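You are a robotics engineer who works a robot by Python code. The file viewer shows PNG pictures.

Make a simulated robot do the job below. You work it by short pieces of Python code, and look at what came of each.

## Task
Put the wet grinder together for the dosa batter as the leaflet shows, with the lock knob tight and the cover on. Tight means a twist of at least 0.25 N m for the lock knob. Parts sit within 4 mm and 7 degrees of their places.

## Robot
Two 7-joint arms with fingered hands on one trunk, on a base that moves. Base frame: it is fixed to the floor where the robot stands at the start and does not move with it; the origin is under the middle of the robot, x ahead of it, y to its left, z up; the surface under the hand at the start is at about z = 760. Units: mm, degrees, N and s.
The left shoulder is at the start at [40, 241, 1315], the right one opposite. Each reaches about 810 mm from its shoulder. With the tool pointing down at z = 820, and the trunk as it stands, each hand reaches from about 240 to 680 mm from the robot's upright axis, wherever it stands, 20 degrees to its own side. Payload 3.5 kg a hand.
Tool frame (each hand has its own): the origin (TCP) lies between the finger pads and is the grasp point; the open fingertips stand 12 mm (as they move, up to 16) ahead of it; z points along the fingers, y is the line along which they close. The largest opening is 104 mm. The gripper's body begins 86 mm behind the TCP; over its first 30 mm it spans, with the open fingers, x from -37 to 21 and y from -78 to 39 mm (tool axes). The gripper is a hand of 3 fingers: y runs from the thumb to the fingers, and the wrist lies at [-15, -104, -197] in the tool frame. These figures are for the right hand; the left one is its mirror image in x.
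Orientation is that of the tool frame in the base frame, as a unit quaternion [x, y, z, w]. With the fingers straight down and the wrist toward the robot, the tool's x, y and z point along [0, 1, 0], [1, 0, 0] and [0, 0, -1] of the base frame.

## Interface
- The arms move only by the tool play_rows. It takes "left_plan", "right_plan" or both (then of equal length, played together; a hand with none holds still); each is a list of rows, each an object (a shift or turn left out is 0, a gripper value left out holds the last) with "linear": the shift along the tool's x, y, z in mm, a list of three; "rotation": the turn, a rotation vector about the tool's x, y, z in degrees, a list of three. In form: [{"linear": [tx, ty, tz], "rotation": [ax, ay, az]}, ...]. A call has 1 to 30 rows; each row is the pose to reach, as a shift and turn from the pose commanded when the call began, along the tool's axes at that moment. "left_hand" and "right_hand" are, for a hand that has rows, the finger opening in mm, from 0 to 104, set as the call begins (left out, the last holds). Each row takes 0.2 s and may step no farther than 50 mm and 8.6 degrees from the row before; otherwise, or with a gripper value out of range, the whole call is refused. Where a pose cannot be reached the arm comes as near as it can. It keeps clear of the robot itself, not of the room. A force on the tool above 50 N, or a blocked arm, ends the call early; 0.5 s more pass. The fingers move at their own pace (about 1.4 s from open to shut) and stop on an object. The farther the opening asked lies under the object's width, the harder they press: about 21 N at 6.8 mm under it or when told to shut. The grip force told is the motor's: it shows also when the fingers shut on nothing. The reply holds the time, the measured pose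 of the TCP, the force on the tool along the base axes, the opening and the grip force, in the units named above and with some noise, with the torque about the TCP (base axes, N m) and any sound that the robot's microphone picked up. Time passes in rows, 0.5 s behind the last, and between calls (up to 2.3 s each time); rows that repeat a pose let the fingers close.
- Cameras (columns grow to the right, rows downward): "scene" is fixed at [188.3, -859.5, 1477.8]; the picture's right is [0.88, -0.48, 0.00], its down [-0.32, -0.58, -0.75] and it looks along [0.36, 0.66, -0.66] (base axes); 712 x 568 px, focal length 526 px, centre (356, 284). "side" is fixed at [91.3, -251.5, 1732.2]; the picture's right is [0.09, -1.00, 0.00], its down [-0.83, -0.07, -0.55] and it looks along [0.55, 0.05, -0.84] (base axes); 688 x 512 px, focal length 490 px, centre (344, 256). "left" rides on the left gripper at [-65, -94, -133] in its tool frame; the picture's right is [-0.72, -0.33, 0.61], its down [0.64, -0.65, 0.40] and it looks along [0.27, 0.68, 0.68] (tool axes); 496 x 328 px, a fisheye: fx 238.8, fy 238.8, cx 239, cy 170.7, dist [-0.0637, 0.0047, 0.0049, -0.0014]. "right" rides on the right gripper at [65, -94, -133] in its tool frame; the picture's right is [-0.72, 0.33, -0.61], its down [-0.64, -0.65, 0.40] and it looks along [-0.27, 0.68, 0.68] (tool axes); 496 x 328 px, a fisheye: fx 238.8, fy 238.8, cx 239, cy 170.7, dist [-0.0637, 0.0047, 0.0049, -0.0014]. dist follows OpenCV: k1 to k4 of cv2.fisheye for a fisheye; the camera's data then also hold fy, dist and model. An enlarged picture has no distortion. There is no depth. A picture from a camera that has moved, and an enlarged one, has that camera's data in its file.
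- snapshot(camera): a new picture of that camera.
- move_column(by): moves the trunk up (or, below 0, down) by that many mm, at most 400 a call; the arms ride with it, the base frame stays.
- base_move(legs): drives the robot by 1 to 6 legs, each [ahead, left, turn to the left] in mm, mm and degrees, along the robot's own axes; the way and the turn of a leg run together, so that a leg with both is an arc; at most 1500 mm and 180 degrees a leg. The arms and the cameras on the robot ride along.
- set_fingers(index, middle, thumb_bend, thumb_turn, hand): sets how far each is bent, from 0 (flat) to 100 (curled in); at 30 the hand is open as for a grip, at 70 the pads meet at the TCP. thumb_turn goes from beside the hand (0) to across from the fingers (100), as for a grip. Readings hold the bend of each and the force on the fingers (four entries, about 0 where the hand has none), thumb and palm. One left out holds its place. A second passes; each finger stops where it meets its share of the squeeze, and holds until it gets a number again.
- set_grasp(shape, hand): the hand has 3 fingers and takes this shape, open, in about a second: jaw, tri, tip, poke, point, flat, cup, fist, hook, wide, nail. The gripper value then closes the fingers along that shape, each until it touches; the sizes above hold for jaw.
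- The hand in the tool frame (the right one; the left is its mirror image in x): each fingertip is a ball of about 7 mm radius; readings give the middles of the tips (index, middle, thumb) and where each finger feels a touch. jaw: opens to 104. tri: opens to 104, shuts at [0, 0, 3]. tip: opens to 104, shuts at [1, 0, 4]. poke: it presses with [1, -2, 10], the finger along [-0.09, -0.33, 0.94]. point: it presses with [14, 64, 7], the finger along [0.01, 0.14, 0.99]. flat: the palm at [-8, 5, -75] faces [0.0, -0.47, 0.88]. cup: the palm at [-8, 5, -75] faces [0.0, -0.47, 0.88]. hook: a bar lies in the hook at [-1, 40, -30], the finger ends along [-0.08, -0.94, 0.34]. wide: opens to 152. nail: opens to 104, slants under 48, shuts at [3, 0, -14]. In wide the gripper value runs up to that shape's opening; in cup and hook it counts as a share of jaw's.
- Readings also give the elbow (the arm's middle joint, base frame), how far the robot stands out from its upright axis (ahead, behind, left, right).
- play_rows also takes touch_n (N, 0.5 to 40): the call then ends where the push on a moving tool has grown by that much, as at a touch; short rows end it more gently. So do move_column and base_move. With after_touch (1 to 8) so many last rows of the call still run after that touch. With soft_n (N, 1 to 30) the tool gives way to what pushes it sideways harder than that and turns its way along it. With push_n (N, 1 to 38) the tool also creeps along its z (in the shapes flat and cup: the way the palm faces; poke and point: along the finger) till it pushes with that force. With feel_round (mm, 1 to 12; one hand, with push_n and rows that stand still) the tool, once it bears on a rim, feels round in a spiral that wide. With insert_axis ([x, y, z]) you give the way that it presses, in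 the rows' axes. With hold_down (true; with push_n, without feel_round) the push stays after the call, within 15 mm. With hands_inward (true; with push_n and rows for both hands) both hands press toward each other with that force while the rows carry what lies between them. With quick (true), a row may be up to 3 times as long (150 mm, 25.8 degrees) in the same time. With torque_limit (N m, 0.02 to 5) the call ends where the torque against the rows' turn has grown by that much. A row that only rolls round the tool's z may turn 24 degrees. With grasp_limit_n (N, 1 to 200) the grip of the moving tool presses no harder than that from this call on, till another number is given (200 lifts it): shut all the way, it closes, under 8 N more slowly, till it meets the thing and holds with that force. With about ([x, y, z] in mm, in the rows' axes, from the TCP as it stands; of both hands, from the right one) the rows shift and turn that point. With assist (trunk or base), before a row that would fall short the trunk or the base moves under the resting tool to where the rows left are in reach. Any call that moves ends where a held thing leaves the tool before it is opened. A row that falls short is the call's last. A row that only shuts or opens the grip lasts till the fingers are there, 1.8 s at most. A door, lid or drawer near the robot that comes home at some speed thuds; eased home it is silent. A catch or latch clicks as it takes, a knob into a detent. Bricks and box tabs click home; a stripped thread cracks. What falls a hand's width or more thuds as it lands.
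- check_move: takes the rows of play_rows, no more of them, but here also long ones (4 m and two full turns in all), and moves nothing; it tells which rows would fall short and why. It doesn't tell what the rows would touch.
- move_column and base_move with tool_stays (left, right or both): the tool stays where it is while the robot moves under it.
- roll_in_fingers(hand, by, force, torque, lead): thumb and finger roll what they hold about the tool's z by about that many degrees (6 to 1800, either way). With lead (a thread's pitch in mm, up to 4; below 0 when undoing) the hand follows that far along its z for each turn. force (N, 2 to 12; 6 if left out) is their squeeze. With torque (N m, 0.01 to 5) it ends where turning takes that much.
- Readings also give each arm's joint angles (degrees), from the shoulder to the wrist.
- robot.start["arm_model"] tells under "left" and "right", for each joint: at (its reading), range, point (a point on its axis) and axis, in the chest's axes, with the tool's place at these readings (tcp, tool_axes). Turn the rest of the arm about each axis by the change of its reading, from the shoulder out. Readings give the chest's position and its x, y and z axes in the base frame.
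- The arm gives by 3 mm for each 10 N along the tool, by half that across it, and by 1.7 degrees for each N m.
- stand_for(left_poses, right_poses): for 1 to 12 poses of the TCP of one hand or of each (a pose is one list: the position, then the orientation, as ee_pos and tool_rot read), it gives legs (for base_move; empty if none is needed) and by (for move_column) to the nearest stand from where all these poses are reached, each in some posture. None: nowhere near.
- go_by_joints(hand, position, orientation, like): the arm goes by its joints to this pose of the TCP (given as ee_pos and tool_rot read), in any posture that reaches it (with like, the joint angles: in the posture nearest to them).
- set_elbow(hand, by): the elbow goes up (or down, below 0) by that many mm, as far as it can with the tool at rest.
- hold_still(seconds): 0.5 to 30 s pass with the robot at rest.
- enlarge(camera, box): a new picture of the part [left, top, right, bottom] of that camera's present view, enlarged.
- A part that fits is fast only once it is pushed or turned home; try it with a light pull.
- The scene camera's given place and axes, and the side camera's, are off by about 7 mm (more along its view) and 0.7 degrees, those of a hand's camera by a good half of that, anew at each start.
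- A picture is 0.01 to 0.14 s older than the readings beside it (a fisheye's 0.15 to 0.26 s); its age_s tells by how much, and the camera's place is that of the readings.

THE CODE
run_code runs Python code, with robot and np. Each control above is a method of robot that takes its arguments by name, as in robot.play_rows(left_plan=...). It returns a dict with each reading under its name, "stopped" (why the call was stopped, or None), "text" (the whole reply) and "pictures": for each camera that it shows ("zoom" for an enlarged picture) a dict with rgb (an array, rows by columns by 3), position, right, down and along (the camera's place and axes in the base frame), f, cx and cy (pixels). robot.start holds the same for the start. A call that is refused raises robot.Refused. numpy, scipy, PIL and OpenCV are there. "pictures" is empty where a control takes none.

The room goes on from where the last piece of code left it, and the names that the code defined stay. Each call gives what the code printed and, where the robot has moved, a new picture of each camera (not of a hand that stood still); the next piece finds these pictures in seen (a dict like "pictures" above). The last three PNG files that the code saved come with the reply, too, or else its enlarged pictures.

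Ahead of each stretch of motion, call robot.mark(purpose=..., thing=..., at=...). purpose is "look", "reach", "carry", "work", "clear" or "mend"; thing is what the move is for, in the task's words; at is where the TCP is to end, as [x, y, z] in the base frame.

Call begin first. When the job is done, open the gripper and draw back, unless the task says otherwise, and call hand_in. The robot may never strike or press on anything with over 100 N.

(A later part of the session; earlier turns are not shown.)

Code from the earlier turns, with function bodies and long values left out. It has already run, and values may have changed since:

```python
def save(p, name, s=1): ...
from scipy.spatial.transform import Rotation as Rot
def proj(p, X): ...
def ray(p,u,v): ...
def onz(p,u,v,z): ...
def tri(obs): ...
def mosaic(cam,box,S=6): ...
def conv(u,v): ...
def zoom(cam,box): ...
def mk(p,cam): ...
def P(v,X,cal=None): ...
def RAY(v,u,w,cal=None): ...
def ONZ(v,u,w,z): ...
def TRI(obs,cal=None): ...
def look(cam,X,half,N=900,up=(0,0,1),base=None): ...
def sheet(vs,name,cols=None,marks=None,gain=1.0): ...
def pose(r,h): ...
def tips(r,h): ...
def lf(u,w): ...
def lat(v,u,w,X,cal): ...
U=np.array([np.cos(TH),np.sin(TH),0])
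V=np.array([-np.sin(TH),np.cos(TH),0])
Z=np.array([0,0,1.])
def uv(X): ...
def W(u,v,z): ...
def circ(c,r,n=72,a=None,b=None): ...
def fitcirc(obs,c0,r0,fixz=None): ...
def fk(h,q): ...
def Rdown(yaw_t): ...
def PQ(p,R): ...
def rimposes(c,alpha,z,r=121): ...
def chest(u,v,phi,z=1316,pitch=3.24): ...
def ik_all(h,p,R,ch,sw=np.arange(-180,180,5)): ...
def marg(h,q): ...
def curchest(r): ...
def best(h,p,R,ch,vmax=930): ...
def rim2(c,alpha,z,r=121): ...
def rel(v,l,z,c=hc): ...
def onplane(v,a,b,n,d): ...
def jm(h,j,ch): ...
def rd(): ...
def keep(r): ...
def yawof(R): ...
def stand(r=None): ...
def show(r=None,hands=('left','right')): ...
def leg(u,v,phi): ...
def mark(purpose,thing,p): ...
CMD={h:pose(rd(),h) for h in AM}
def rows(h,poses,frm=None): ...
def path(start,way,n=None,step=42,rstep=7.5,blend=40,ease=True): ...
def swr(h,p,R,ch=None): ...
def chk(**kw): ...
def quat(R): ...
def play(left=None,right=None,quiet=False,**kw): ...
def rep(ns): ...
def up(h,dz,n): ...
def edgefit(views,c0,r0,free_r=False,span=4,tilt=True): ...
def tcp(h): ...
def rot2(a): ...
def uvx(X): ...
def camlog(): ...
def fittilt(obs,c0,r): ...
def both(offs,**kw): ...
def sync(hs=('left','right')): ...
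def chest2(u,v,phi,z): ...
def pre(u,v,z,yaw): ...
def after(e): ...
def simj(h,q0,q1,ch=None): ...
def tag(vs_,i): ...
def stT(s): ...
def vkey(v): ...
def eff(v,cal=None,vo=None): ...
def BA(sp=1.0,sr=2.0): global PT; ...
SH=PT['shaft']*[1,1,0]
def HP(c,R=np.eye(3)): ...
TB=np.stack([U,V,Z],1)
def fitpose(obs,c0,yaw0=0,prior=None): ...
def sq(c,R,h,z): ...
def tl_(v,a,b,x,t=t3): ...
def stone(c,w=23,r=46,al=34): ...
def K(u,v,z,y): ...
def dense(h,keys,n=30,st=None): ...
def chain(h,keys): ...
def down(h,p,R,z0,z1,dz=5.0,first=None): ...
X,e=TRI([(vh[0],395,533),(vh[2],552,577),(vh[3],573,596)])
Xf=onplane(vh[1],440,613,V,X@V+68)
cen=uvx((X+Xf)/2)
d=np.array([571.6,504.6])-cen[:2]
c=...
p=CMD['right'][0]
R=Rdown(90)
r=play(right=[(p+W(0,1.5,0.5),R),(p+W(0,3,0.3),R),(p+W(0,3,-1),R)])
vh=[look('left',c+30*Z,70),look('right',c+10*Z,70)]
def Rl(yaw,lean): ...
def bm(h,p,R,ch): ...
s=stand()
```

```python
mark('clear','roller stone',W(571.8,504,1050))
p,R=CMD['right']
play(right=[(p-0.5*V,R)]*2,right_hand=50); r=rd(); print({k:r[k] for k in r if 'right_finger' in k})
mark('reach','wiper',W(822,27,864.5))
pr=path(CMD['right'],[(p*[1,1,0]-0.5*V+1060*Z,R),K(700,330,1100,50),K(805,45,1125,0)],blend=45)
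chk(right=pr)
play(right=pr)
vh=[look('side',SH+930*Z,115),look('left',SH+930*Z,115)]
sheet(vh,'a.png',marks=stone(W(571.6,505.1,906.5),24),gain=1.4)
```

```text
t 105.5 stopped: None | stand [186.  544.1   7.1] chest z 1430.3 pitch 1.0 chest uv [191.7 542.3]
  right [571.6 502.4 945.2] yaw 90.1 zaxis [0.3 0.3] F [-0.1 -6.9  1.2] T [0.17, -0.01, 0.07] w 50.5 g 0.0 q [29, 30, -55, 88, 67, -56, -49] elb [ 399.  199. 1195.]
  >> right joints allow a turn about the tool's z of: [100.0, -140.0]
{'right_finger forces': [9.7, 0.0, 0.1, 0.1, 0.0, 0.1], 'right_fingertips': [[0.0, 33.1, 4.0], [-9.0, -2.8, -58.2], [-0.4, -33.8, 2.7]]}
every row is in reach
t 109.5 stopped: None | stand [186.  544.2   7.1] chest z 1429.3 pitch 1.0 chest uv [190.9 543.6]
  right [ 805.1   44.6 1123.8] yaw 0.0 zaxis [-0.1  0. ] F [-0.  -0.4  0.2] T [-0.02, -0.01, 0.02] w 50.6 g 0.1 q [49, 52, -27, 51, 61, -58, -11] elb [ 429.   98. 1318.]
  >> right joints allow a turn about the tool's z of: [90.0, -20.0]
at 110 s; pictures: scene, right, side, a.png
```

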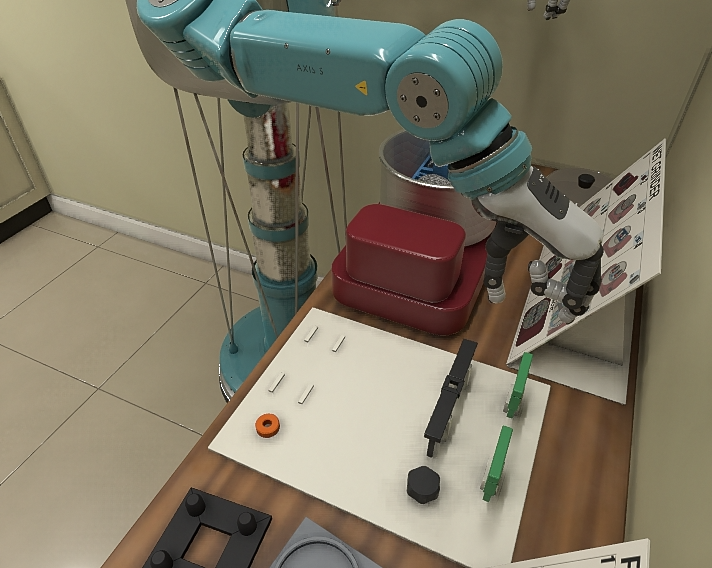

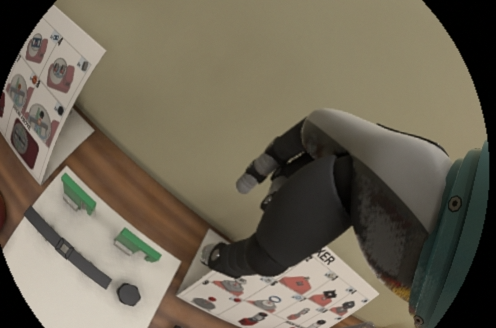

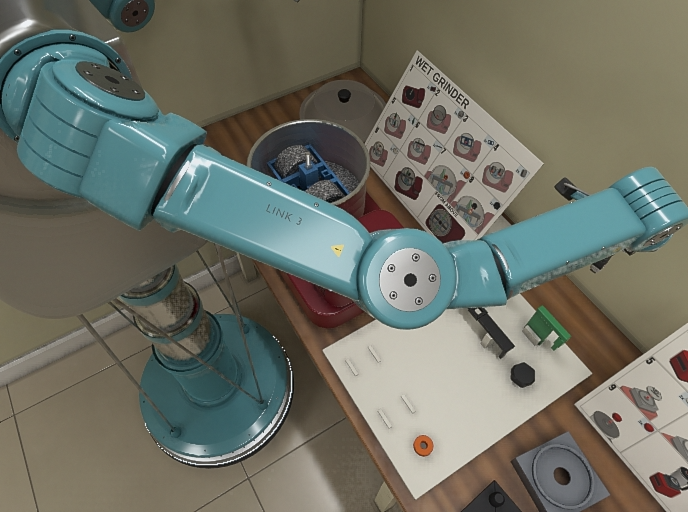

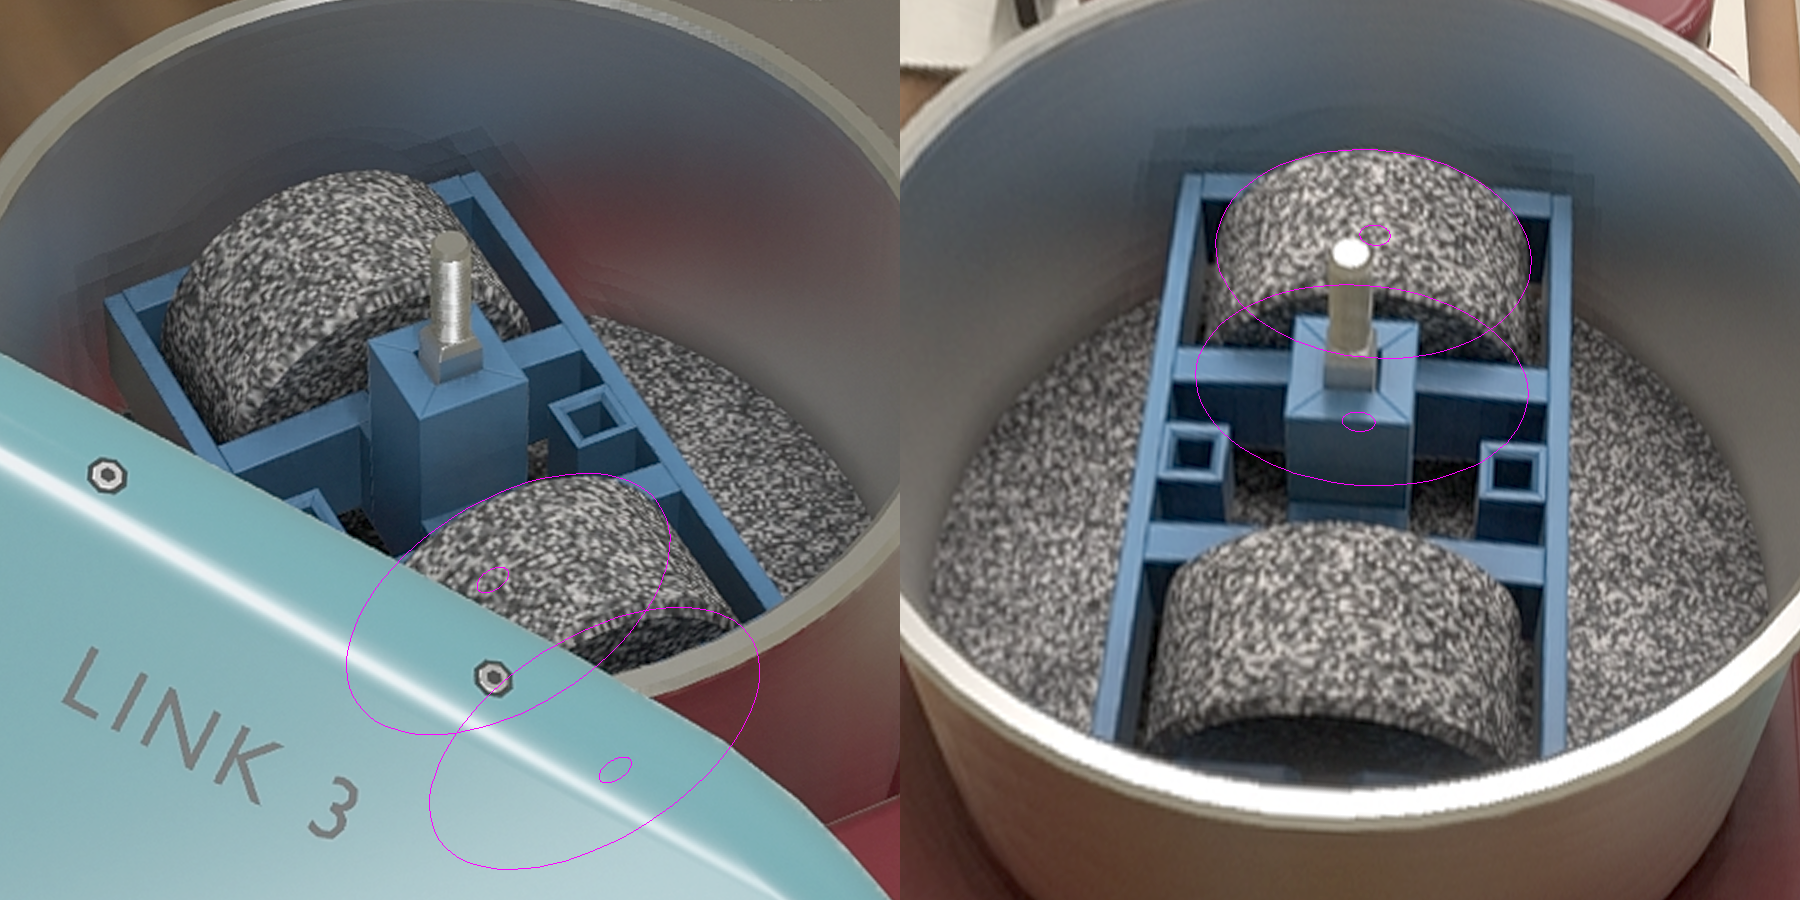

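```python
keep(robot.set_grasp(shape='jaw',hand='right'))
show(keep(robot.move_column(by=-215))); print(rd()['stands out'])
CMD['right']=pose(rd(),'right'); sync(['right'])
def box(c,R,lo,hi):
    lo,hi=np.array(lo,float),np.array(hi,float); pts=lambda l:np.array([c+R@np.array(q) for q in l])
    x0,y0,z0=lo; x1,y1,z1=hi
    return [pts([(x0,y0,z),(x1,y0,z),(x1,y1,z),(x0,y1,z),(x0,y0,z)]) for z in(z0,z1)]+[pts([(x,y,z0),(x,y,z1)]) for x in(x0,x1) for y in(y0,y1)]
def wiper(c,yaw):
    """c: peg centre at its shoulder; the blade lies toward table yaw"""
    R=TB@Rot.from_rotvec([0,0,yaw],degrees=True).as_matrix()
    return box(c,R,(-6.7,-6.7,30),(71.3,6.7,43.2))+box(c,R,(-6.7,-6.7,0),(6.7,6.7,30))+box(c,R,(-4.4,-4.4,-23),(4.4,4.4,0))+box(c,R,(23.4,-2.5,-56.5),(70.8,2.5,30))
W1=W(822.2,157.2,825); W2=W(822.2,17,825)
vw=[look('right',W2+W(0,30,0),65),look('scene',W2+W(0,30,0),65),look('side',W2+W(0,30,0),65),look('scene',W1+W(0,30,0),65)]
sheet(vw,'a.png',2,marks=wiper(W1,90)+wiper(W2,90),gain=1.3)
```

```text
t 114.1 stopped: None | stand [185.9 544.1   7.1] chest z 1216.0 pitch 6.9 chest uv [228.4 548. ]
  left [663.7 813.1 974.9] yaw -45.0 zaxis [-0.1  0.1] F [-0.1 -0.4  0.2] T [0.01, 0.0, 0.03] w 45.7 g 0.0 q [43, 31, -16, 105, 60, -94, -19] elb [ 378.  959. 1018.]
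  right [806.6  44.6 909.6] yaw 0.0 zaxis [0. 0.] F [ 0.4  0.4 -0.2] T [-0.01, -0.01, 0.02] w 97.7 g 0.0 q [40, 55, -11, 66, 56, -63, -8] elb [ 429.   85. 1078.]
[628.0, 240.0, 459.0, 620.0]
at 120 s; pictures: scene, right, left, side, a.png
```

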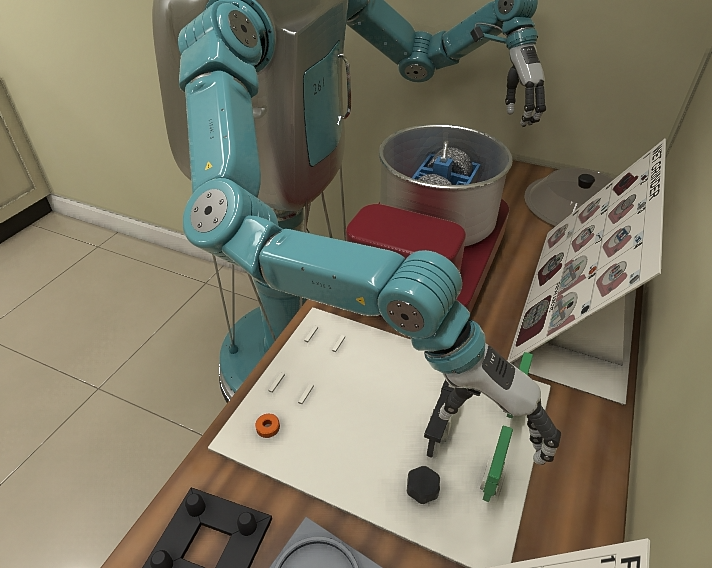

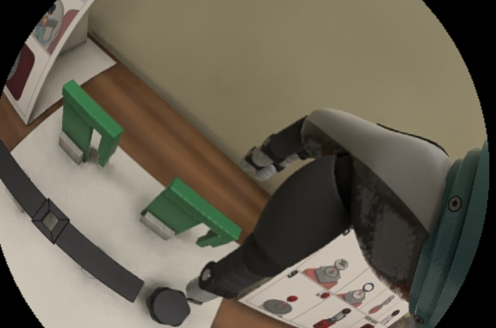

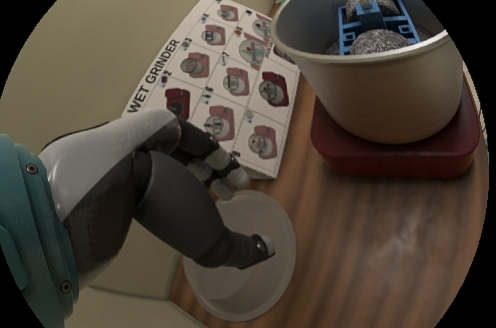

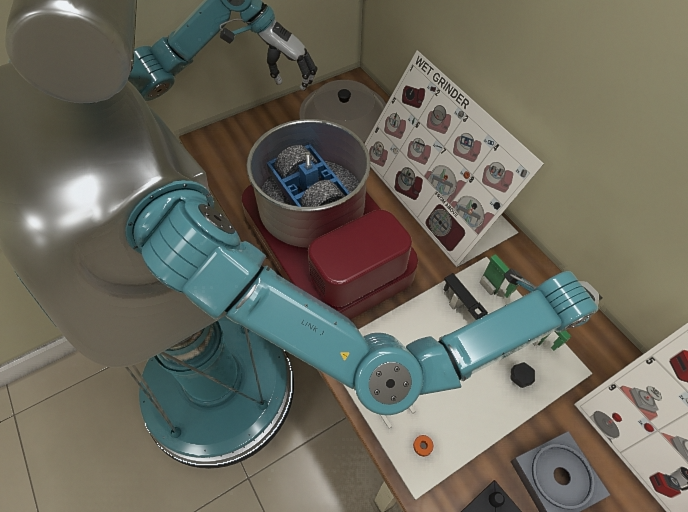

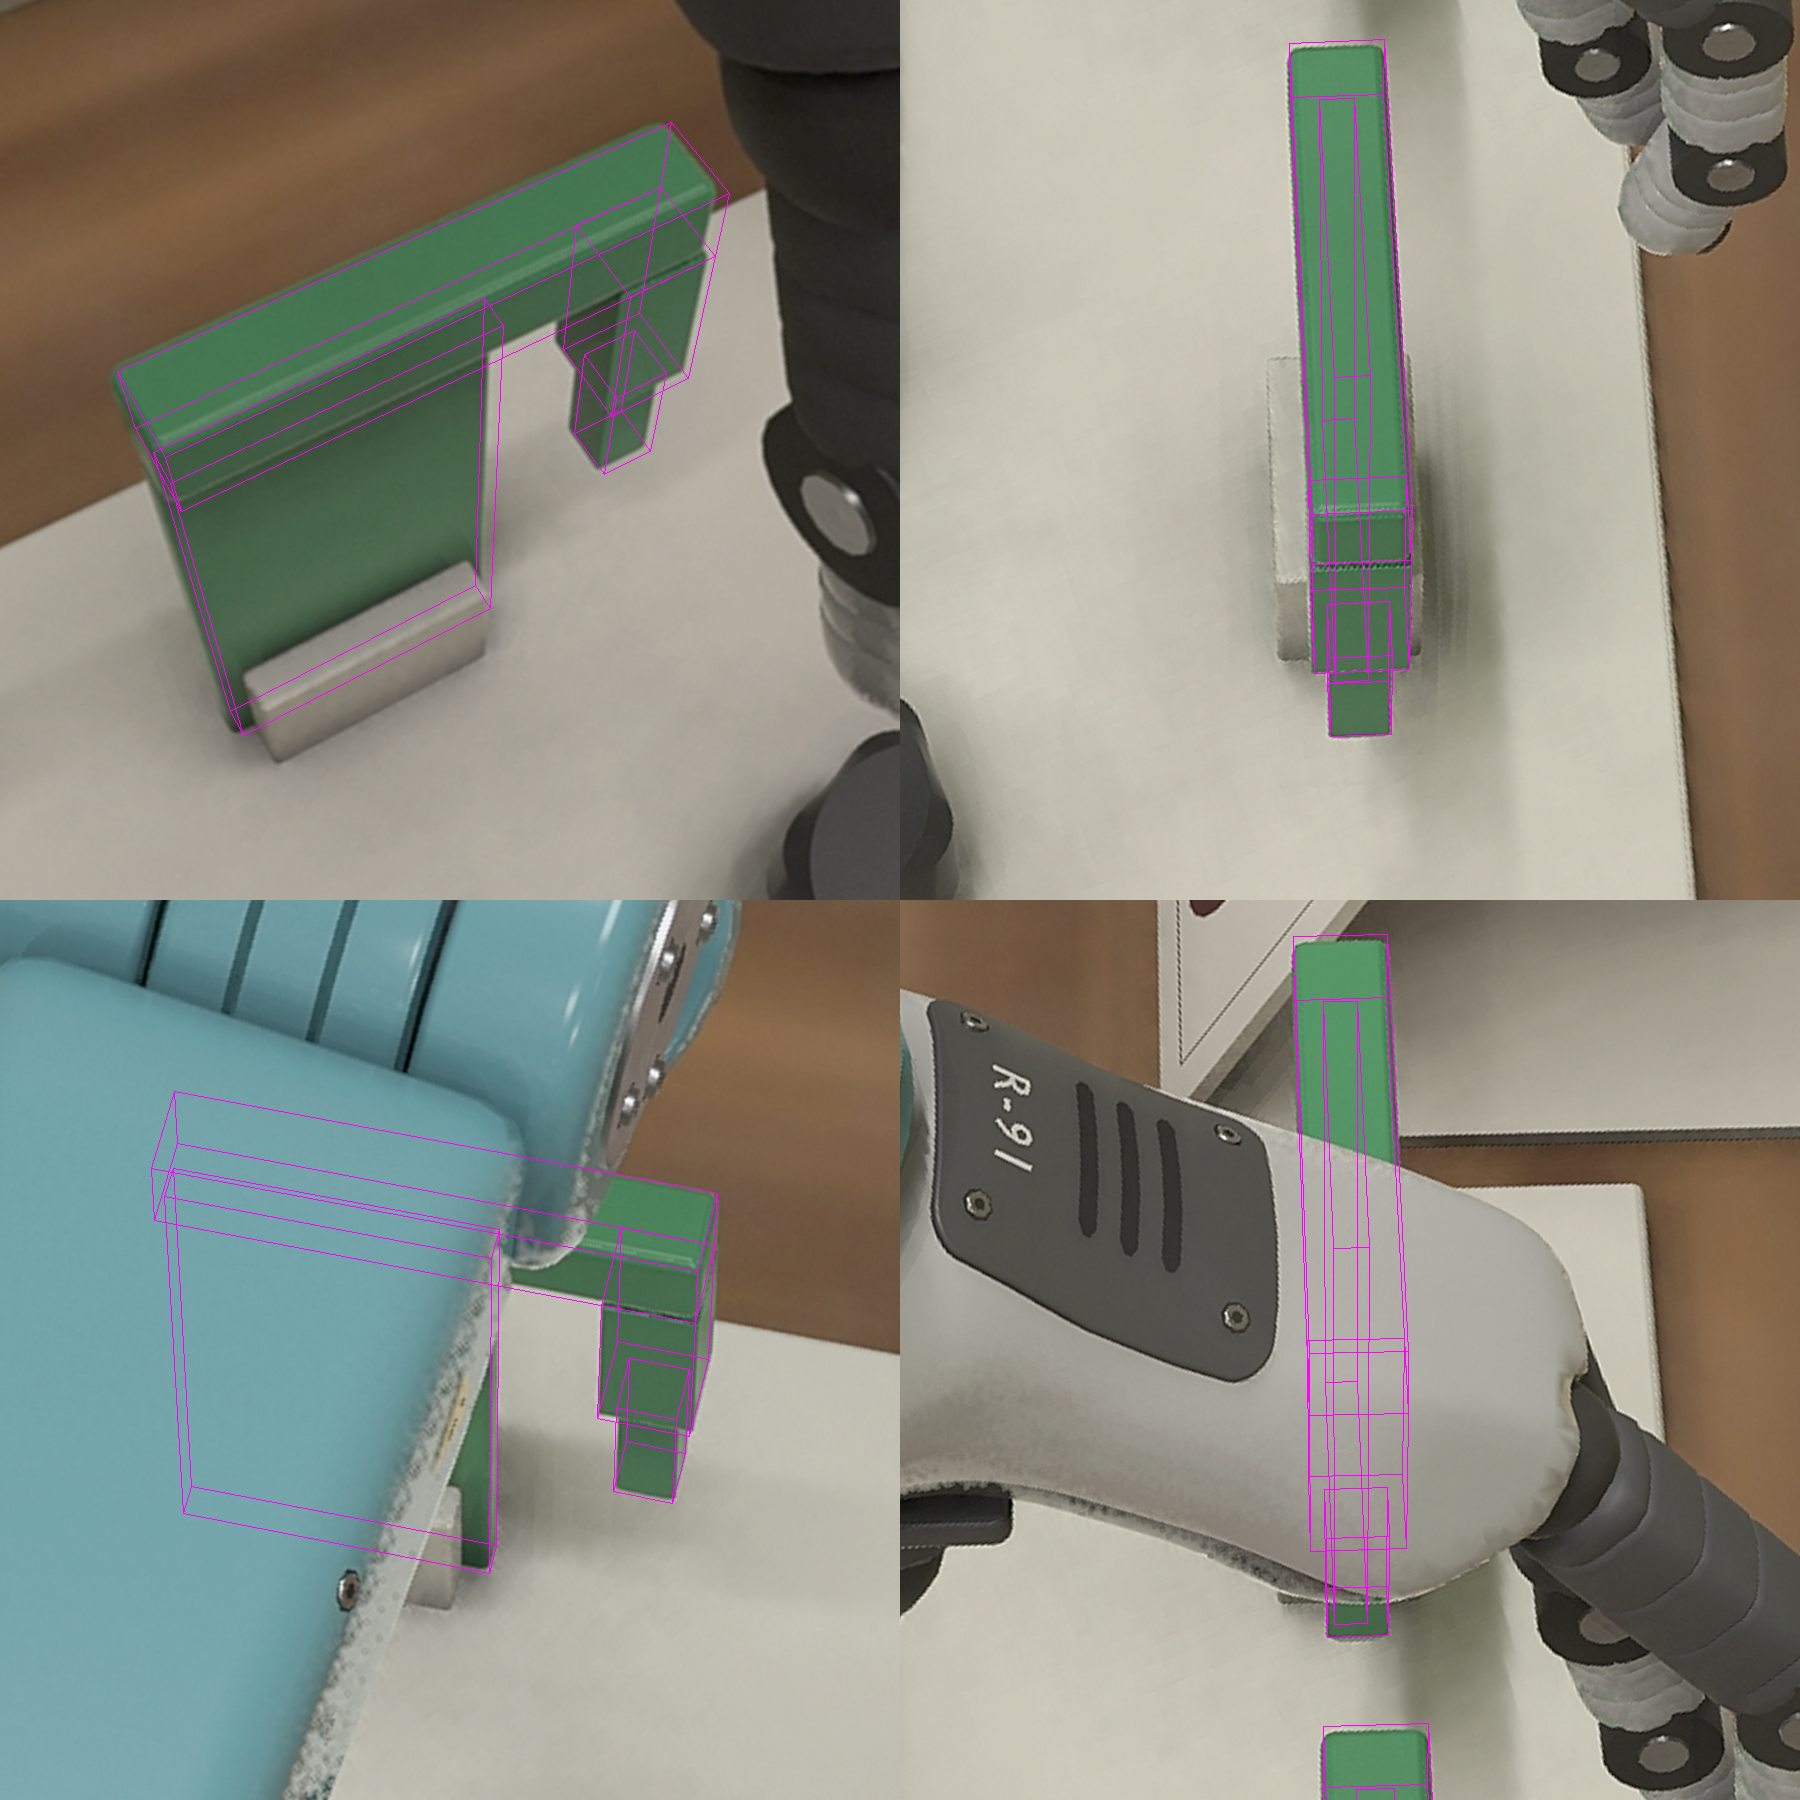

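```python
e=np.array(rd()['left_elbow'])
ve=[look('side',e,130,N=600),look('scene',e,130,N=600),look('side',W(1000,1020,950),200,N=600),look('scene',W(1000,1020,1050),200,N=600),look('side',W(200,1030,50),150,N=600),look('scene',W(-300,1030,50),150,N=600)]
sheet(ve,'a.png',3,gain=1.5,marks=[np.array([W(1000,1020,700),W(1000,1020,1300)]),np.array([W(-600,1030,0),W(400,1030,0)]),np.array([W(-600,1030,80),W(400,1030,80)]),circ(e,70),e])
```

```text
at 129 s; pictures: a.png
```

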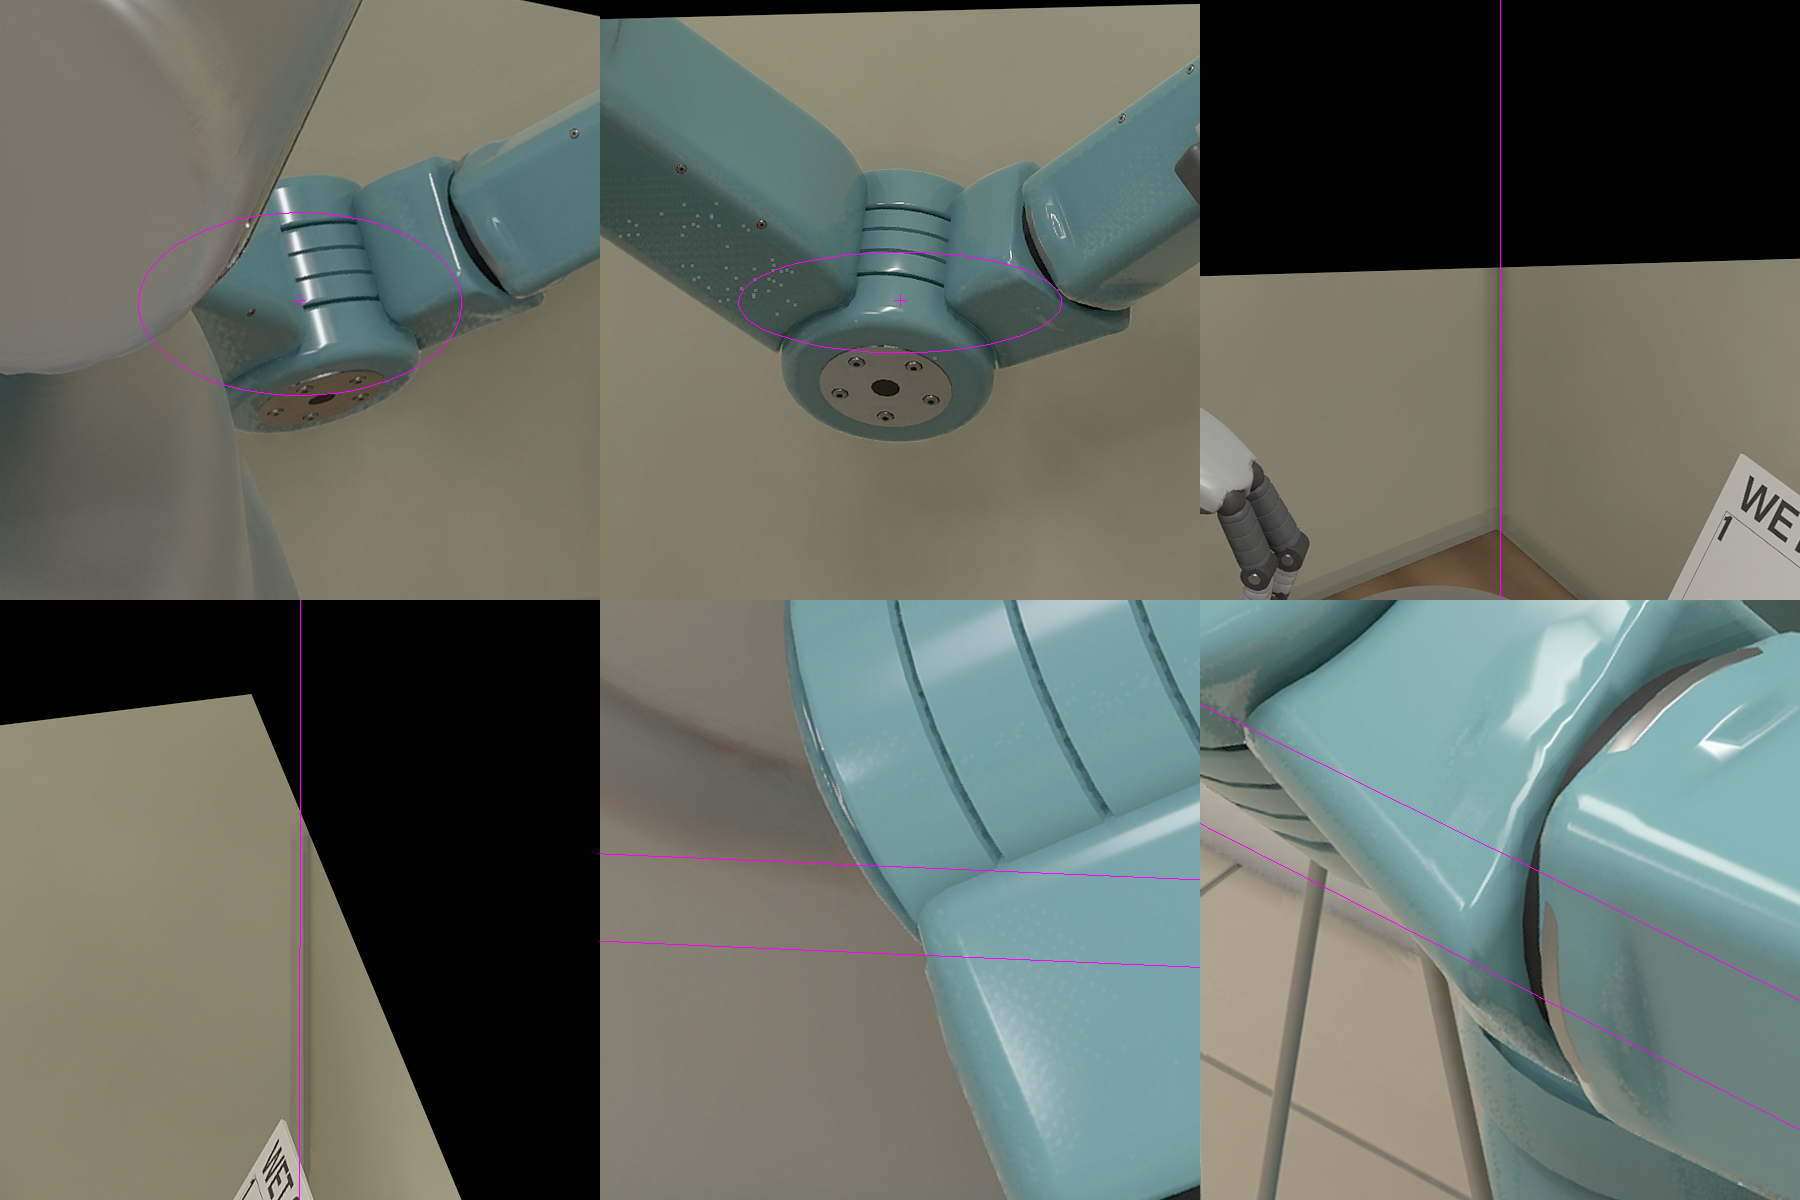

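```python
mark('clear','left elbow from the wall',tcp('left'))
show(keep(robot.set_elbow(hand='left',by=-25))); print(rd()['stands out'])
```

```text
t 130.7 stopped: None | stand [186.1 544.2   7.1] chest z 1215.9 pitch 6.9 chest uv [228.8 548. ]
  left [664.3 811.1 974.2] yaw -45.1 zaxis [-0.2 -0.3] F [ 0.6 -0.4  0.6] T [0.01, 0.02, 0.0] w 45.7 g 0.0 q [41, 21, -6, 105, 52, -103, -26] elb [387. 914. 994.]
  right [806.9  44.5 909.2] yaw 0.0 zaxis [-0.1  0. ] F [-0.2  0.1  0.8] T [-0.03, 0.01, -0.01] w 97.7 g 0.0 q [40, 55, -11, 65, 56, -63, -8] elb [ 429.   85. 1078.]
[628.0, 240.0, 407.0, 620.0]
at 131 s; pictures: scene, side
```

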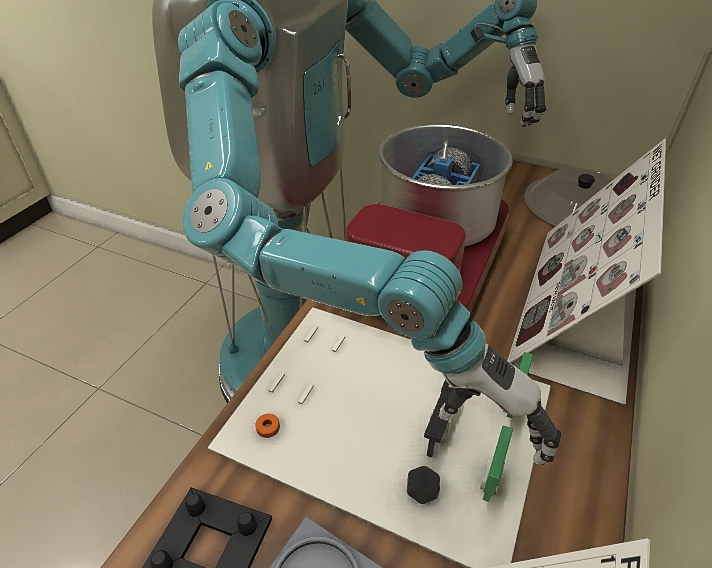

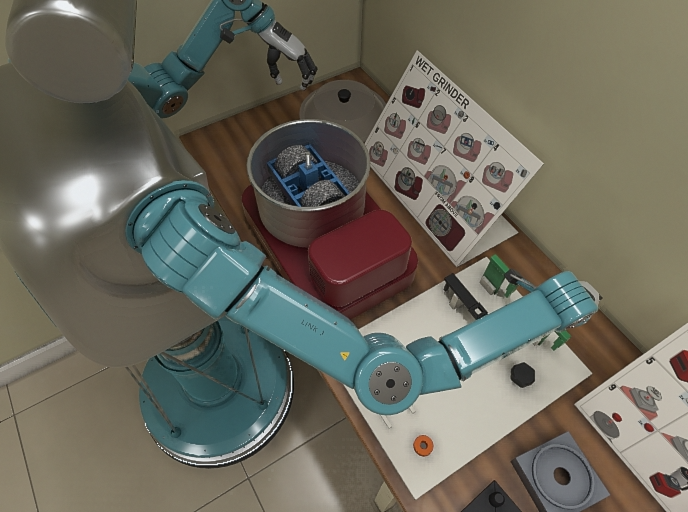

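```python
mark('reach','wiper',W(823,27,864.5))
g=K(823,27,864.5,0); pr=path(CMD['right'],[K(823,27,895,0),g],n=6,blend=15); chk(right=pr)
play(right=pr,right_hand=34)
play(right=[g],right_hand=0); r=rd(); print({k:r[k] for k in r if 'right_finger' in k})
vw=[look('right',W2+W(0,30,10),65),look('scene',W2+W(0,30,10),65)]
sheet(vw,'a.png',2,marks=wiper(W2,90),gain=1.3)
hov=K(520.3,566,1092,90)
prc=path(g,[K(823,27,910,0),(W(760,220,1040),None),K(660,430,1105,70),K(560,540,1105,90),hov],blend=40); print(len(prc)); chk(right=prc)
```

```text
every row is in reach
t 134.3 stopped: None | stand [186.1 544.2   7.1] chest z 1215.9 pitch 6.9 chest uv [228.7 548.2]
  right [823.1  27.4 863.4] yaw 0.0 zaxis [-0.1  0. ] F [ 0.  -0.8  0.2] T [0.0, 0.02, 0.04] w 35.7 g 0.0 q [47, 48, -13, 47, 56, -56, -20] elb [ 456.  111. 1075.]
  >> right joints allow a turn about the tool's z of: [90.0, -10.0]
t 135.8 stopped: None | stand [186.1 544.2   7.1] chest z 1215.9 pitch 6.9 chest uv [228.8 548.1]
  right [823.2  27.3 863.3] yaw 0.0 zaxis [-0.1  0. ] F [ 0.   0.  -0.7] T [0.01, -0.01, 0.02] w 8.4 g 21.2 q [47, 48, -13, 47, 56, -56, -20] elb [ 456.  111. 1075.]
  >> right joints allow a turn about the tool's z of: [90.0, -10.0]
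{'right_finger forces': [9.5, 4.5, 0.1, 0.0, 13.8, 0.1], 'right_fingertips': [[5.8, 10.3, 3.7], [-10.5, 10.3, 3.3], [-0.1, -14.1, 2.8]]}
19
every row is in reach
at 136 s; pictures: scene, right, side, a.png
```

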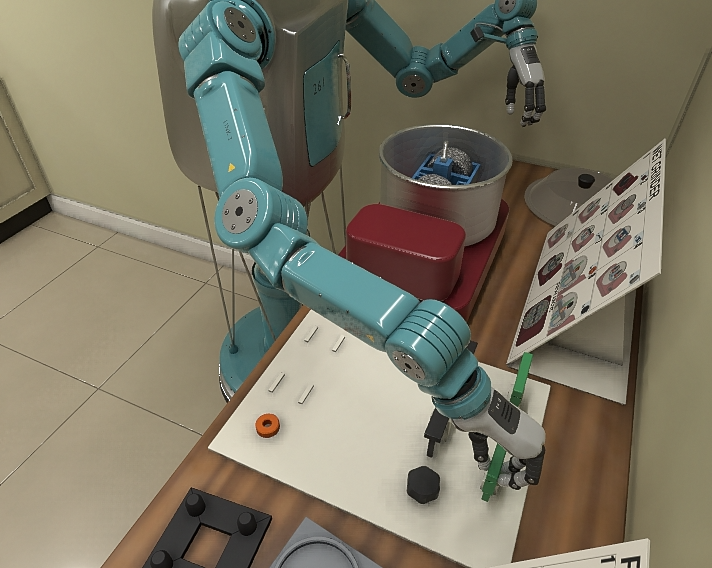

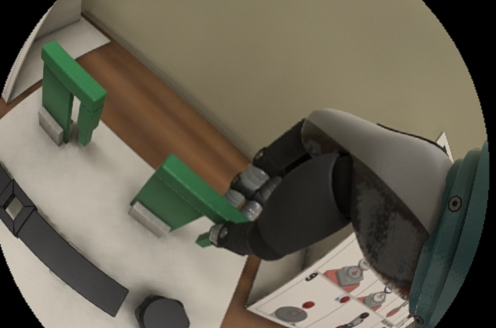

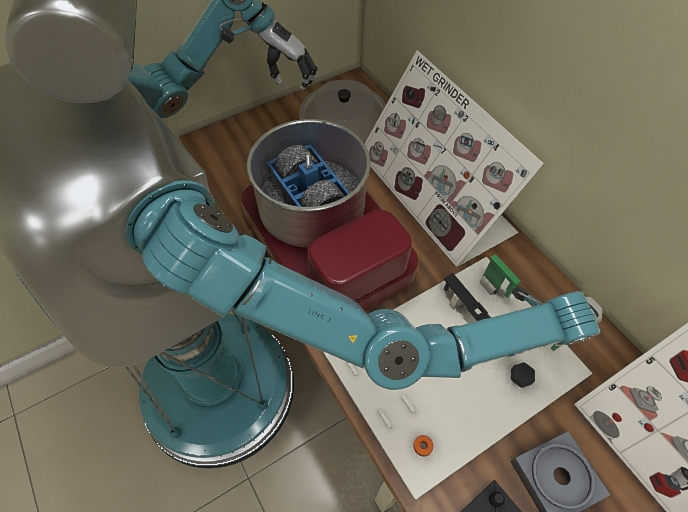

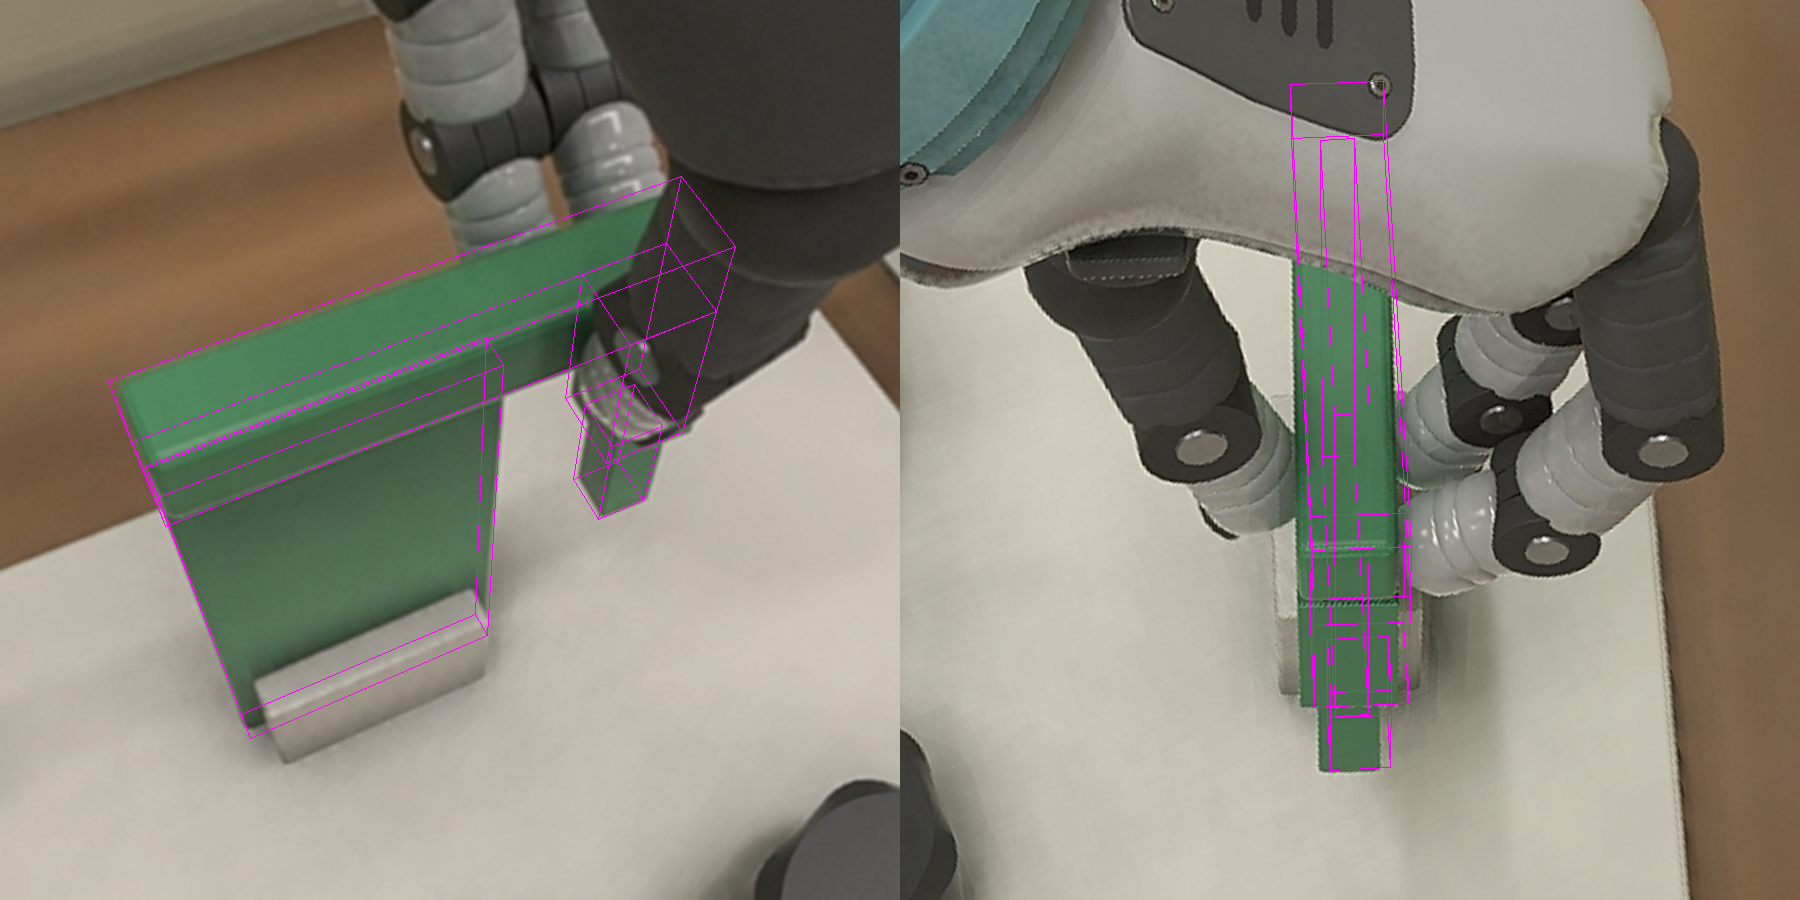

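```python
mark('carry','wiper',W(520,567,962))
hov=K(522,567,1010,91)
prc=path(g,[K(823,27,960,0),(W(760,220,1050),None),K(660,430,1108,70),K(560,535,1110,91),K(523,567,1110,91),hov],blend=30,step=40); print(len(prc)); chk(right=prc)
play(right=prc+[hov])
cw=W(532,565,1010-38.3)
vw=[look('right',cw-15*Z-15*U,65),look('scene',cw-20*U,65),look('left',cw-20*U,65),look('side',cw-20*U,65)]
SK=[sq(np.array([571.6+s_*41.3,565.1,892]),np.eye(3),h,30.6) for s_ in(-1,1) for h in(5,8.5)]
sheet(vw,'a.png',2,marks=wiper(cw,180)+SK,gain=1.4)
```

```text
23
every row is in reach
t 140.9 stopped: None | stand [186.  544.2   7.1] chest z 1214.9 pitch 7.0 chest uv [228.6 548.6]
  right [ 521.1  568.4 1007.8] yaw 91.1 zaxis [0.3 0. ] F [1.  0.1 0.5] T [0.0, 0.0, 0.01] w 5.8 g 21.5 q [60, 26, -52, 129, 71, -87, 2] elb [ 524.  230. 1055.]
  >> right joints allow a turn about the tool's z of: [140.0, -190.0]
at 141 s; pictures: scene, right, side, a.png
```

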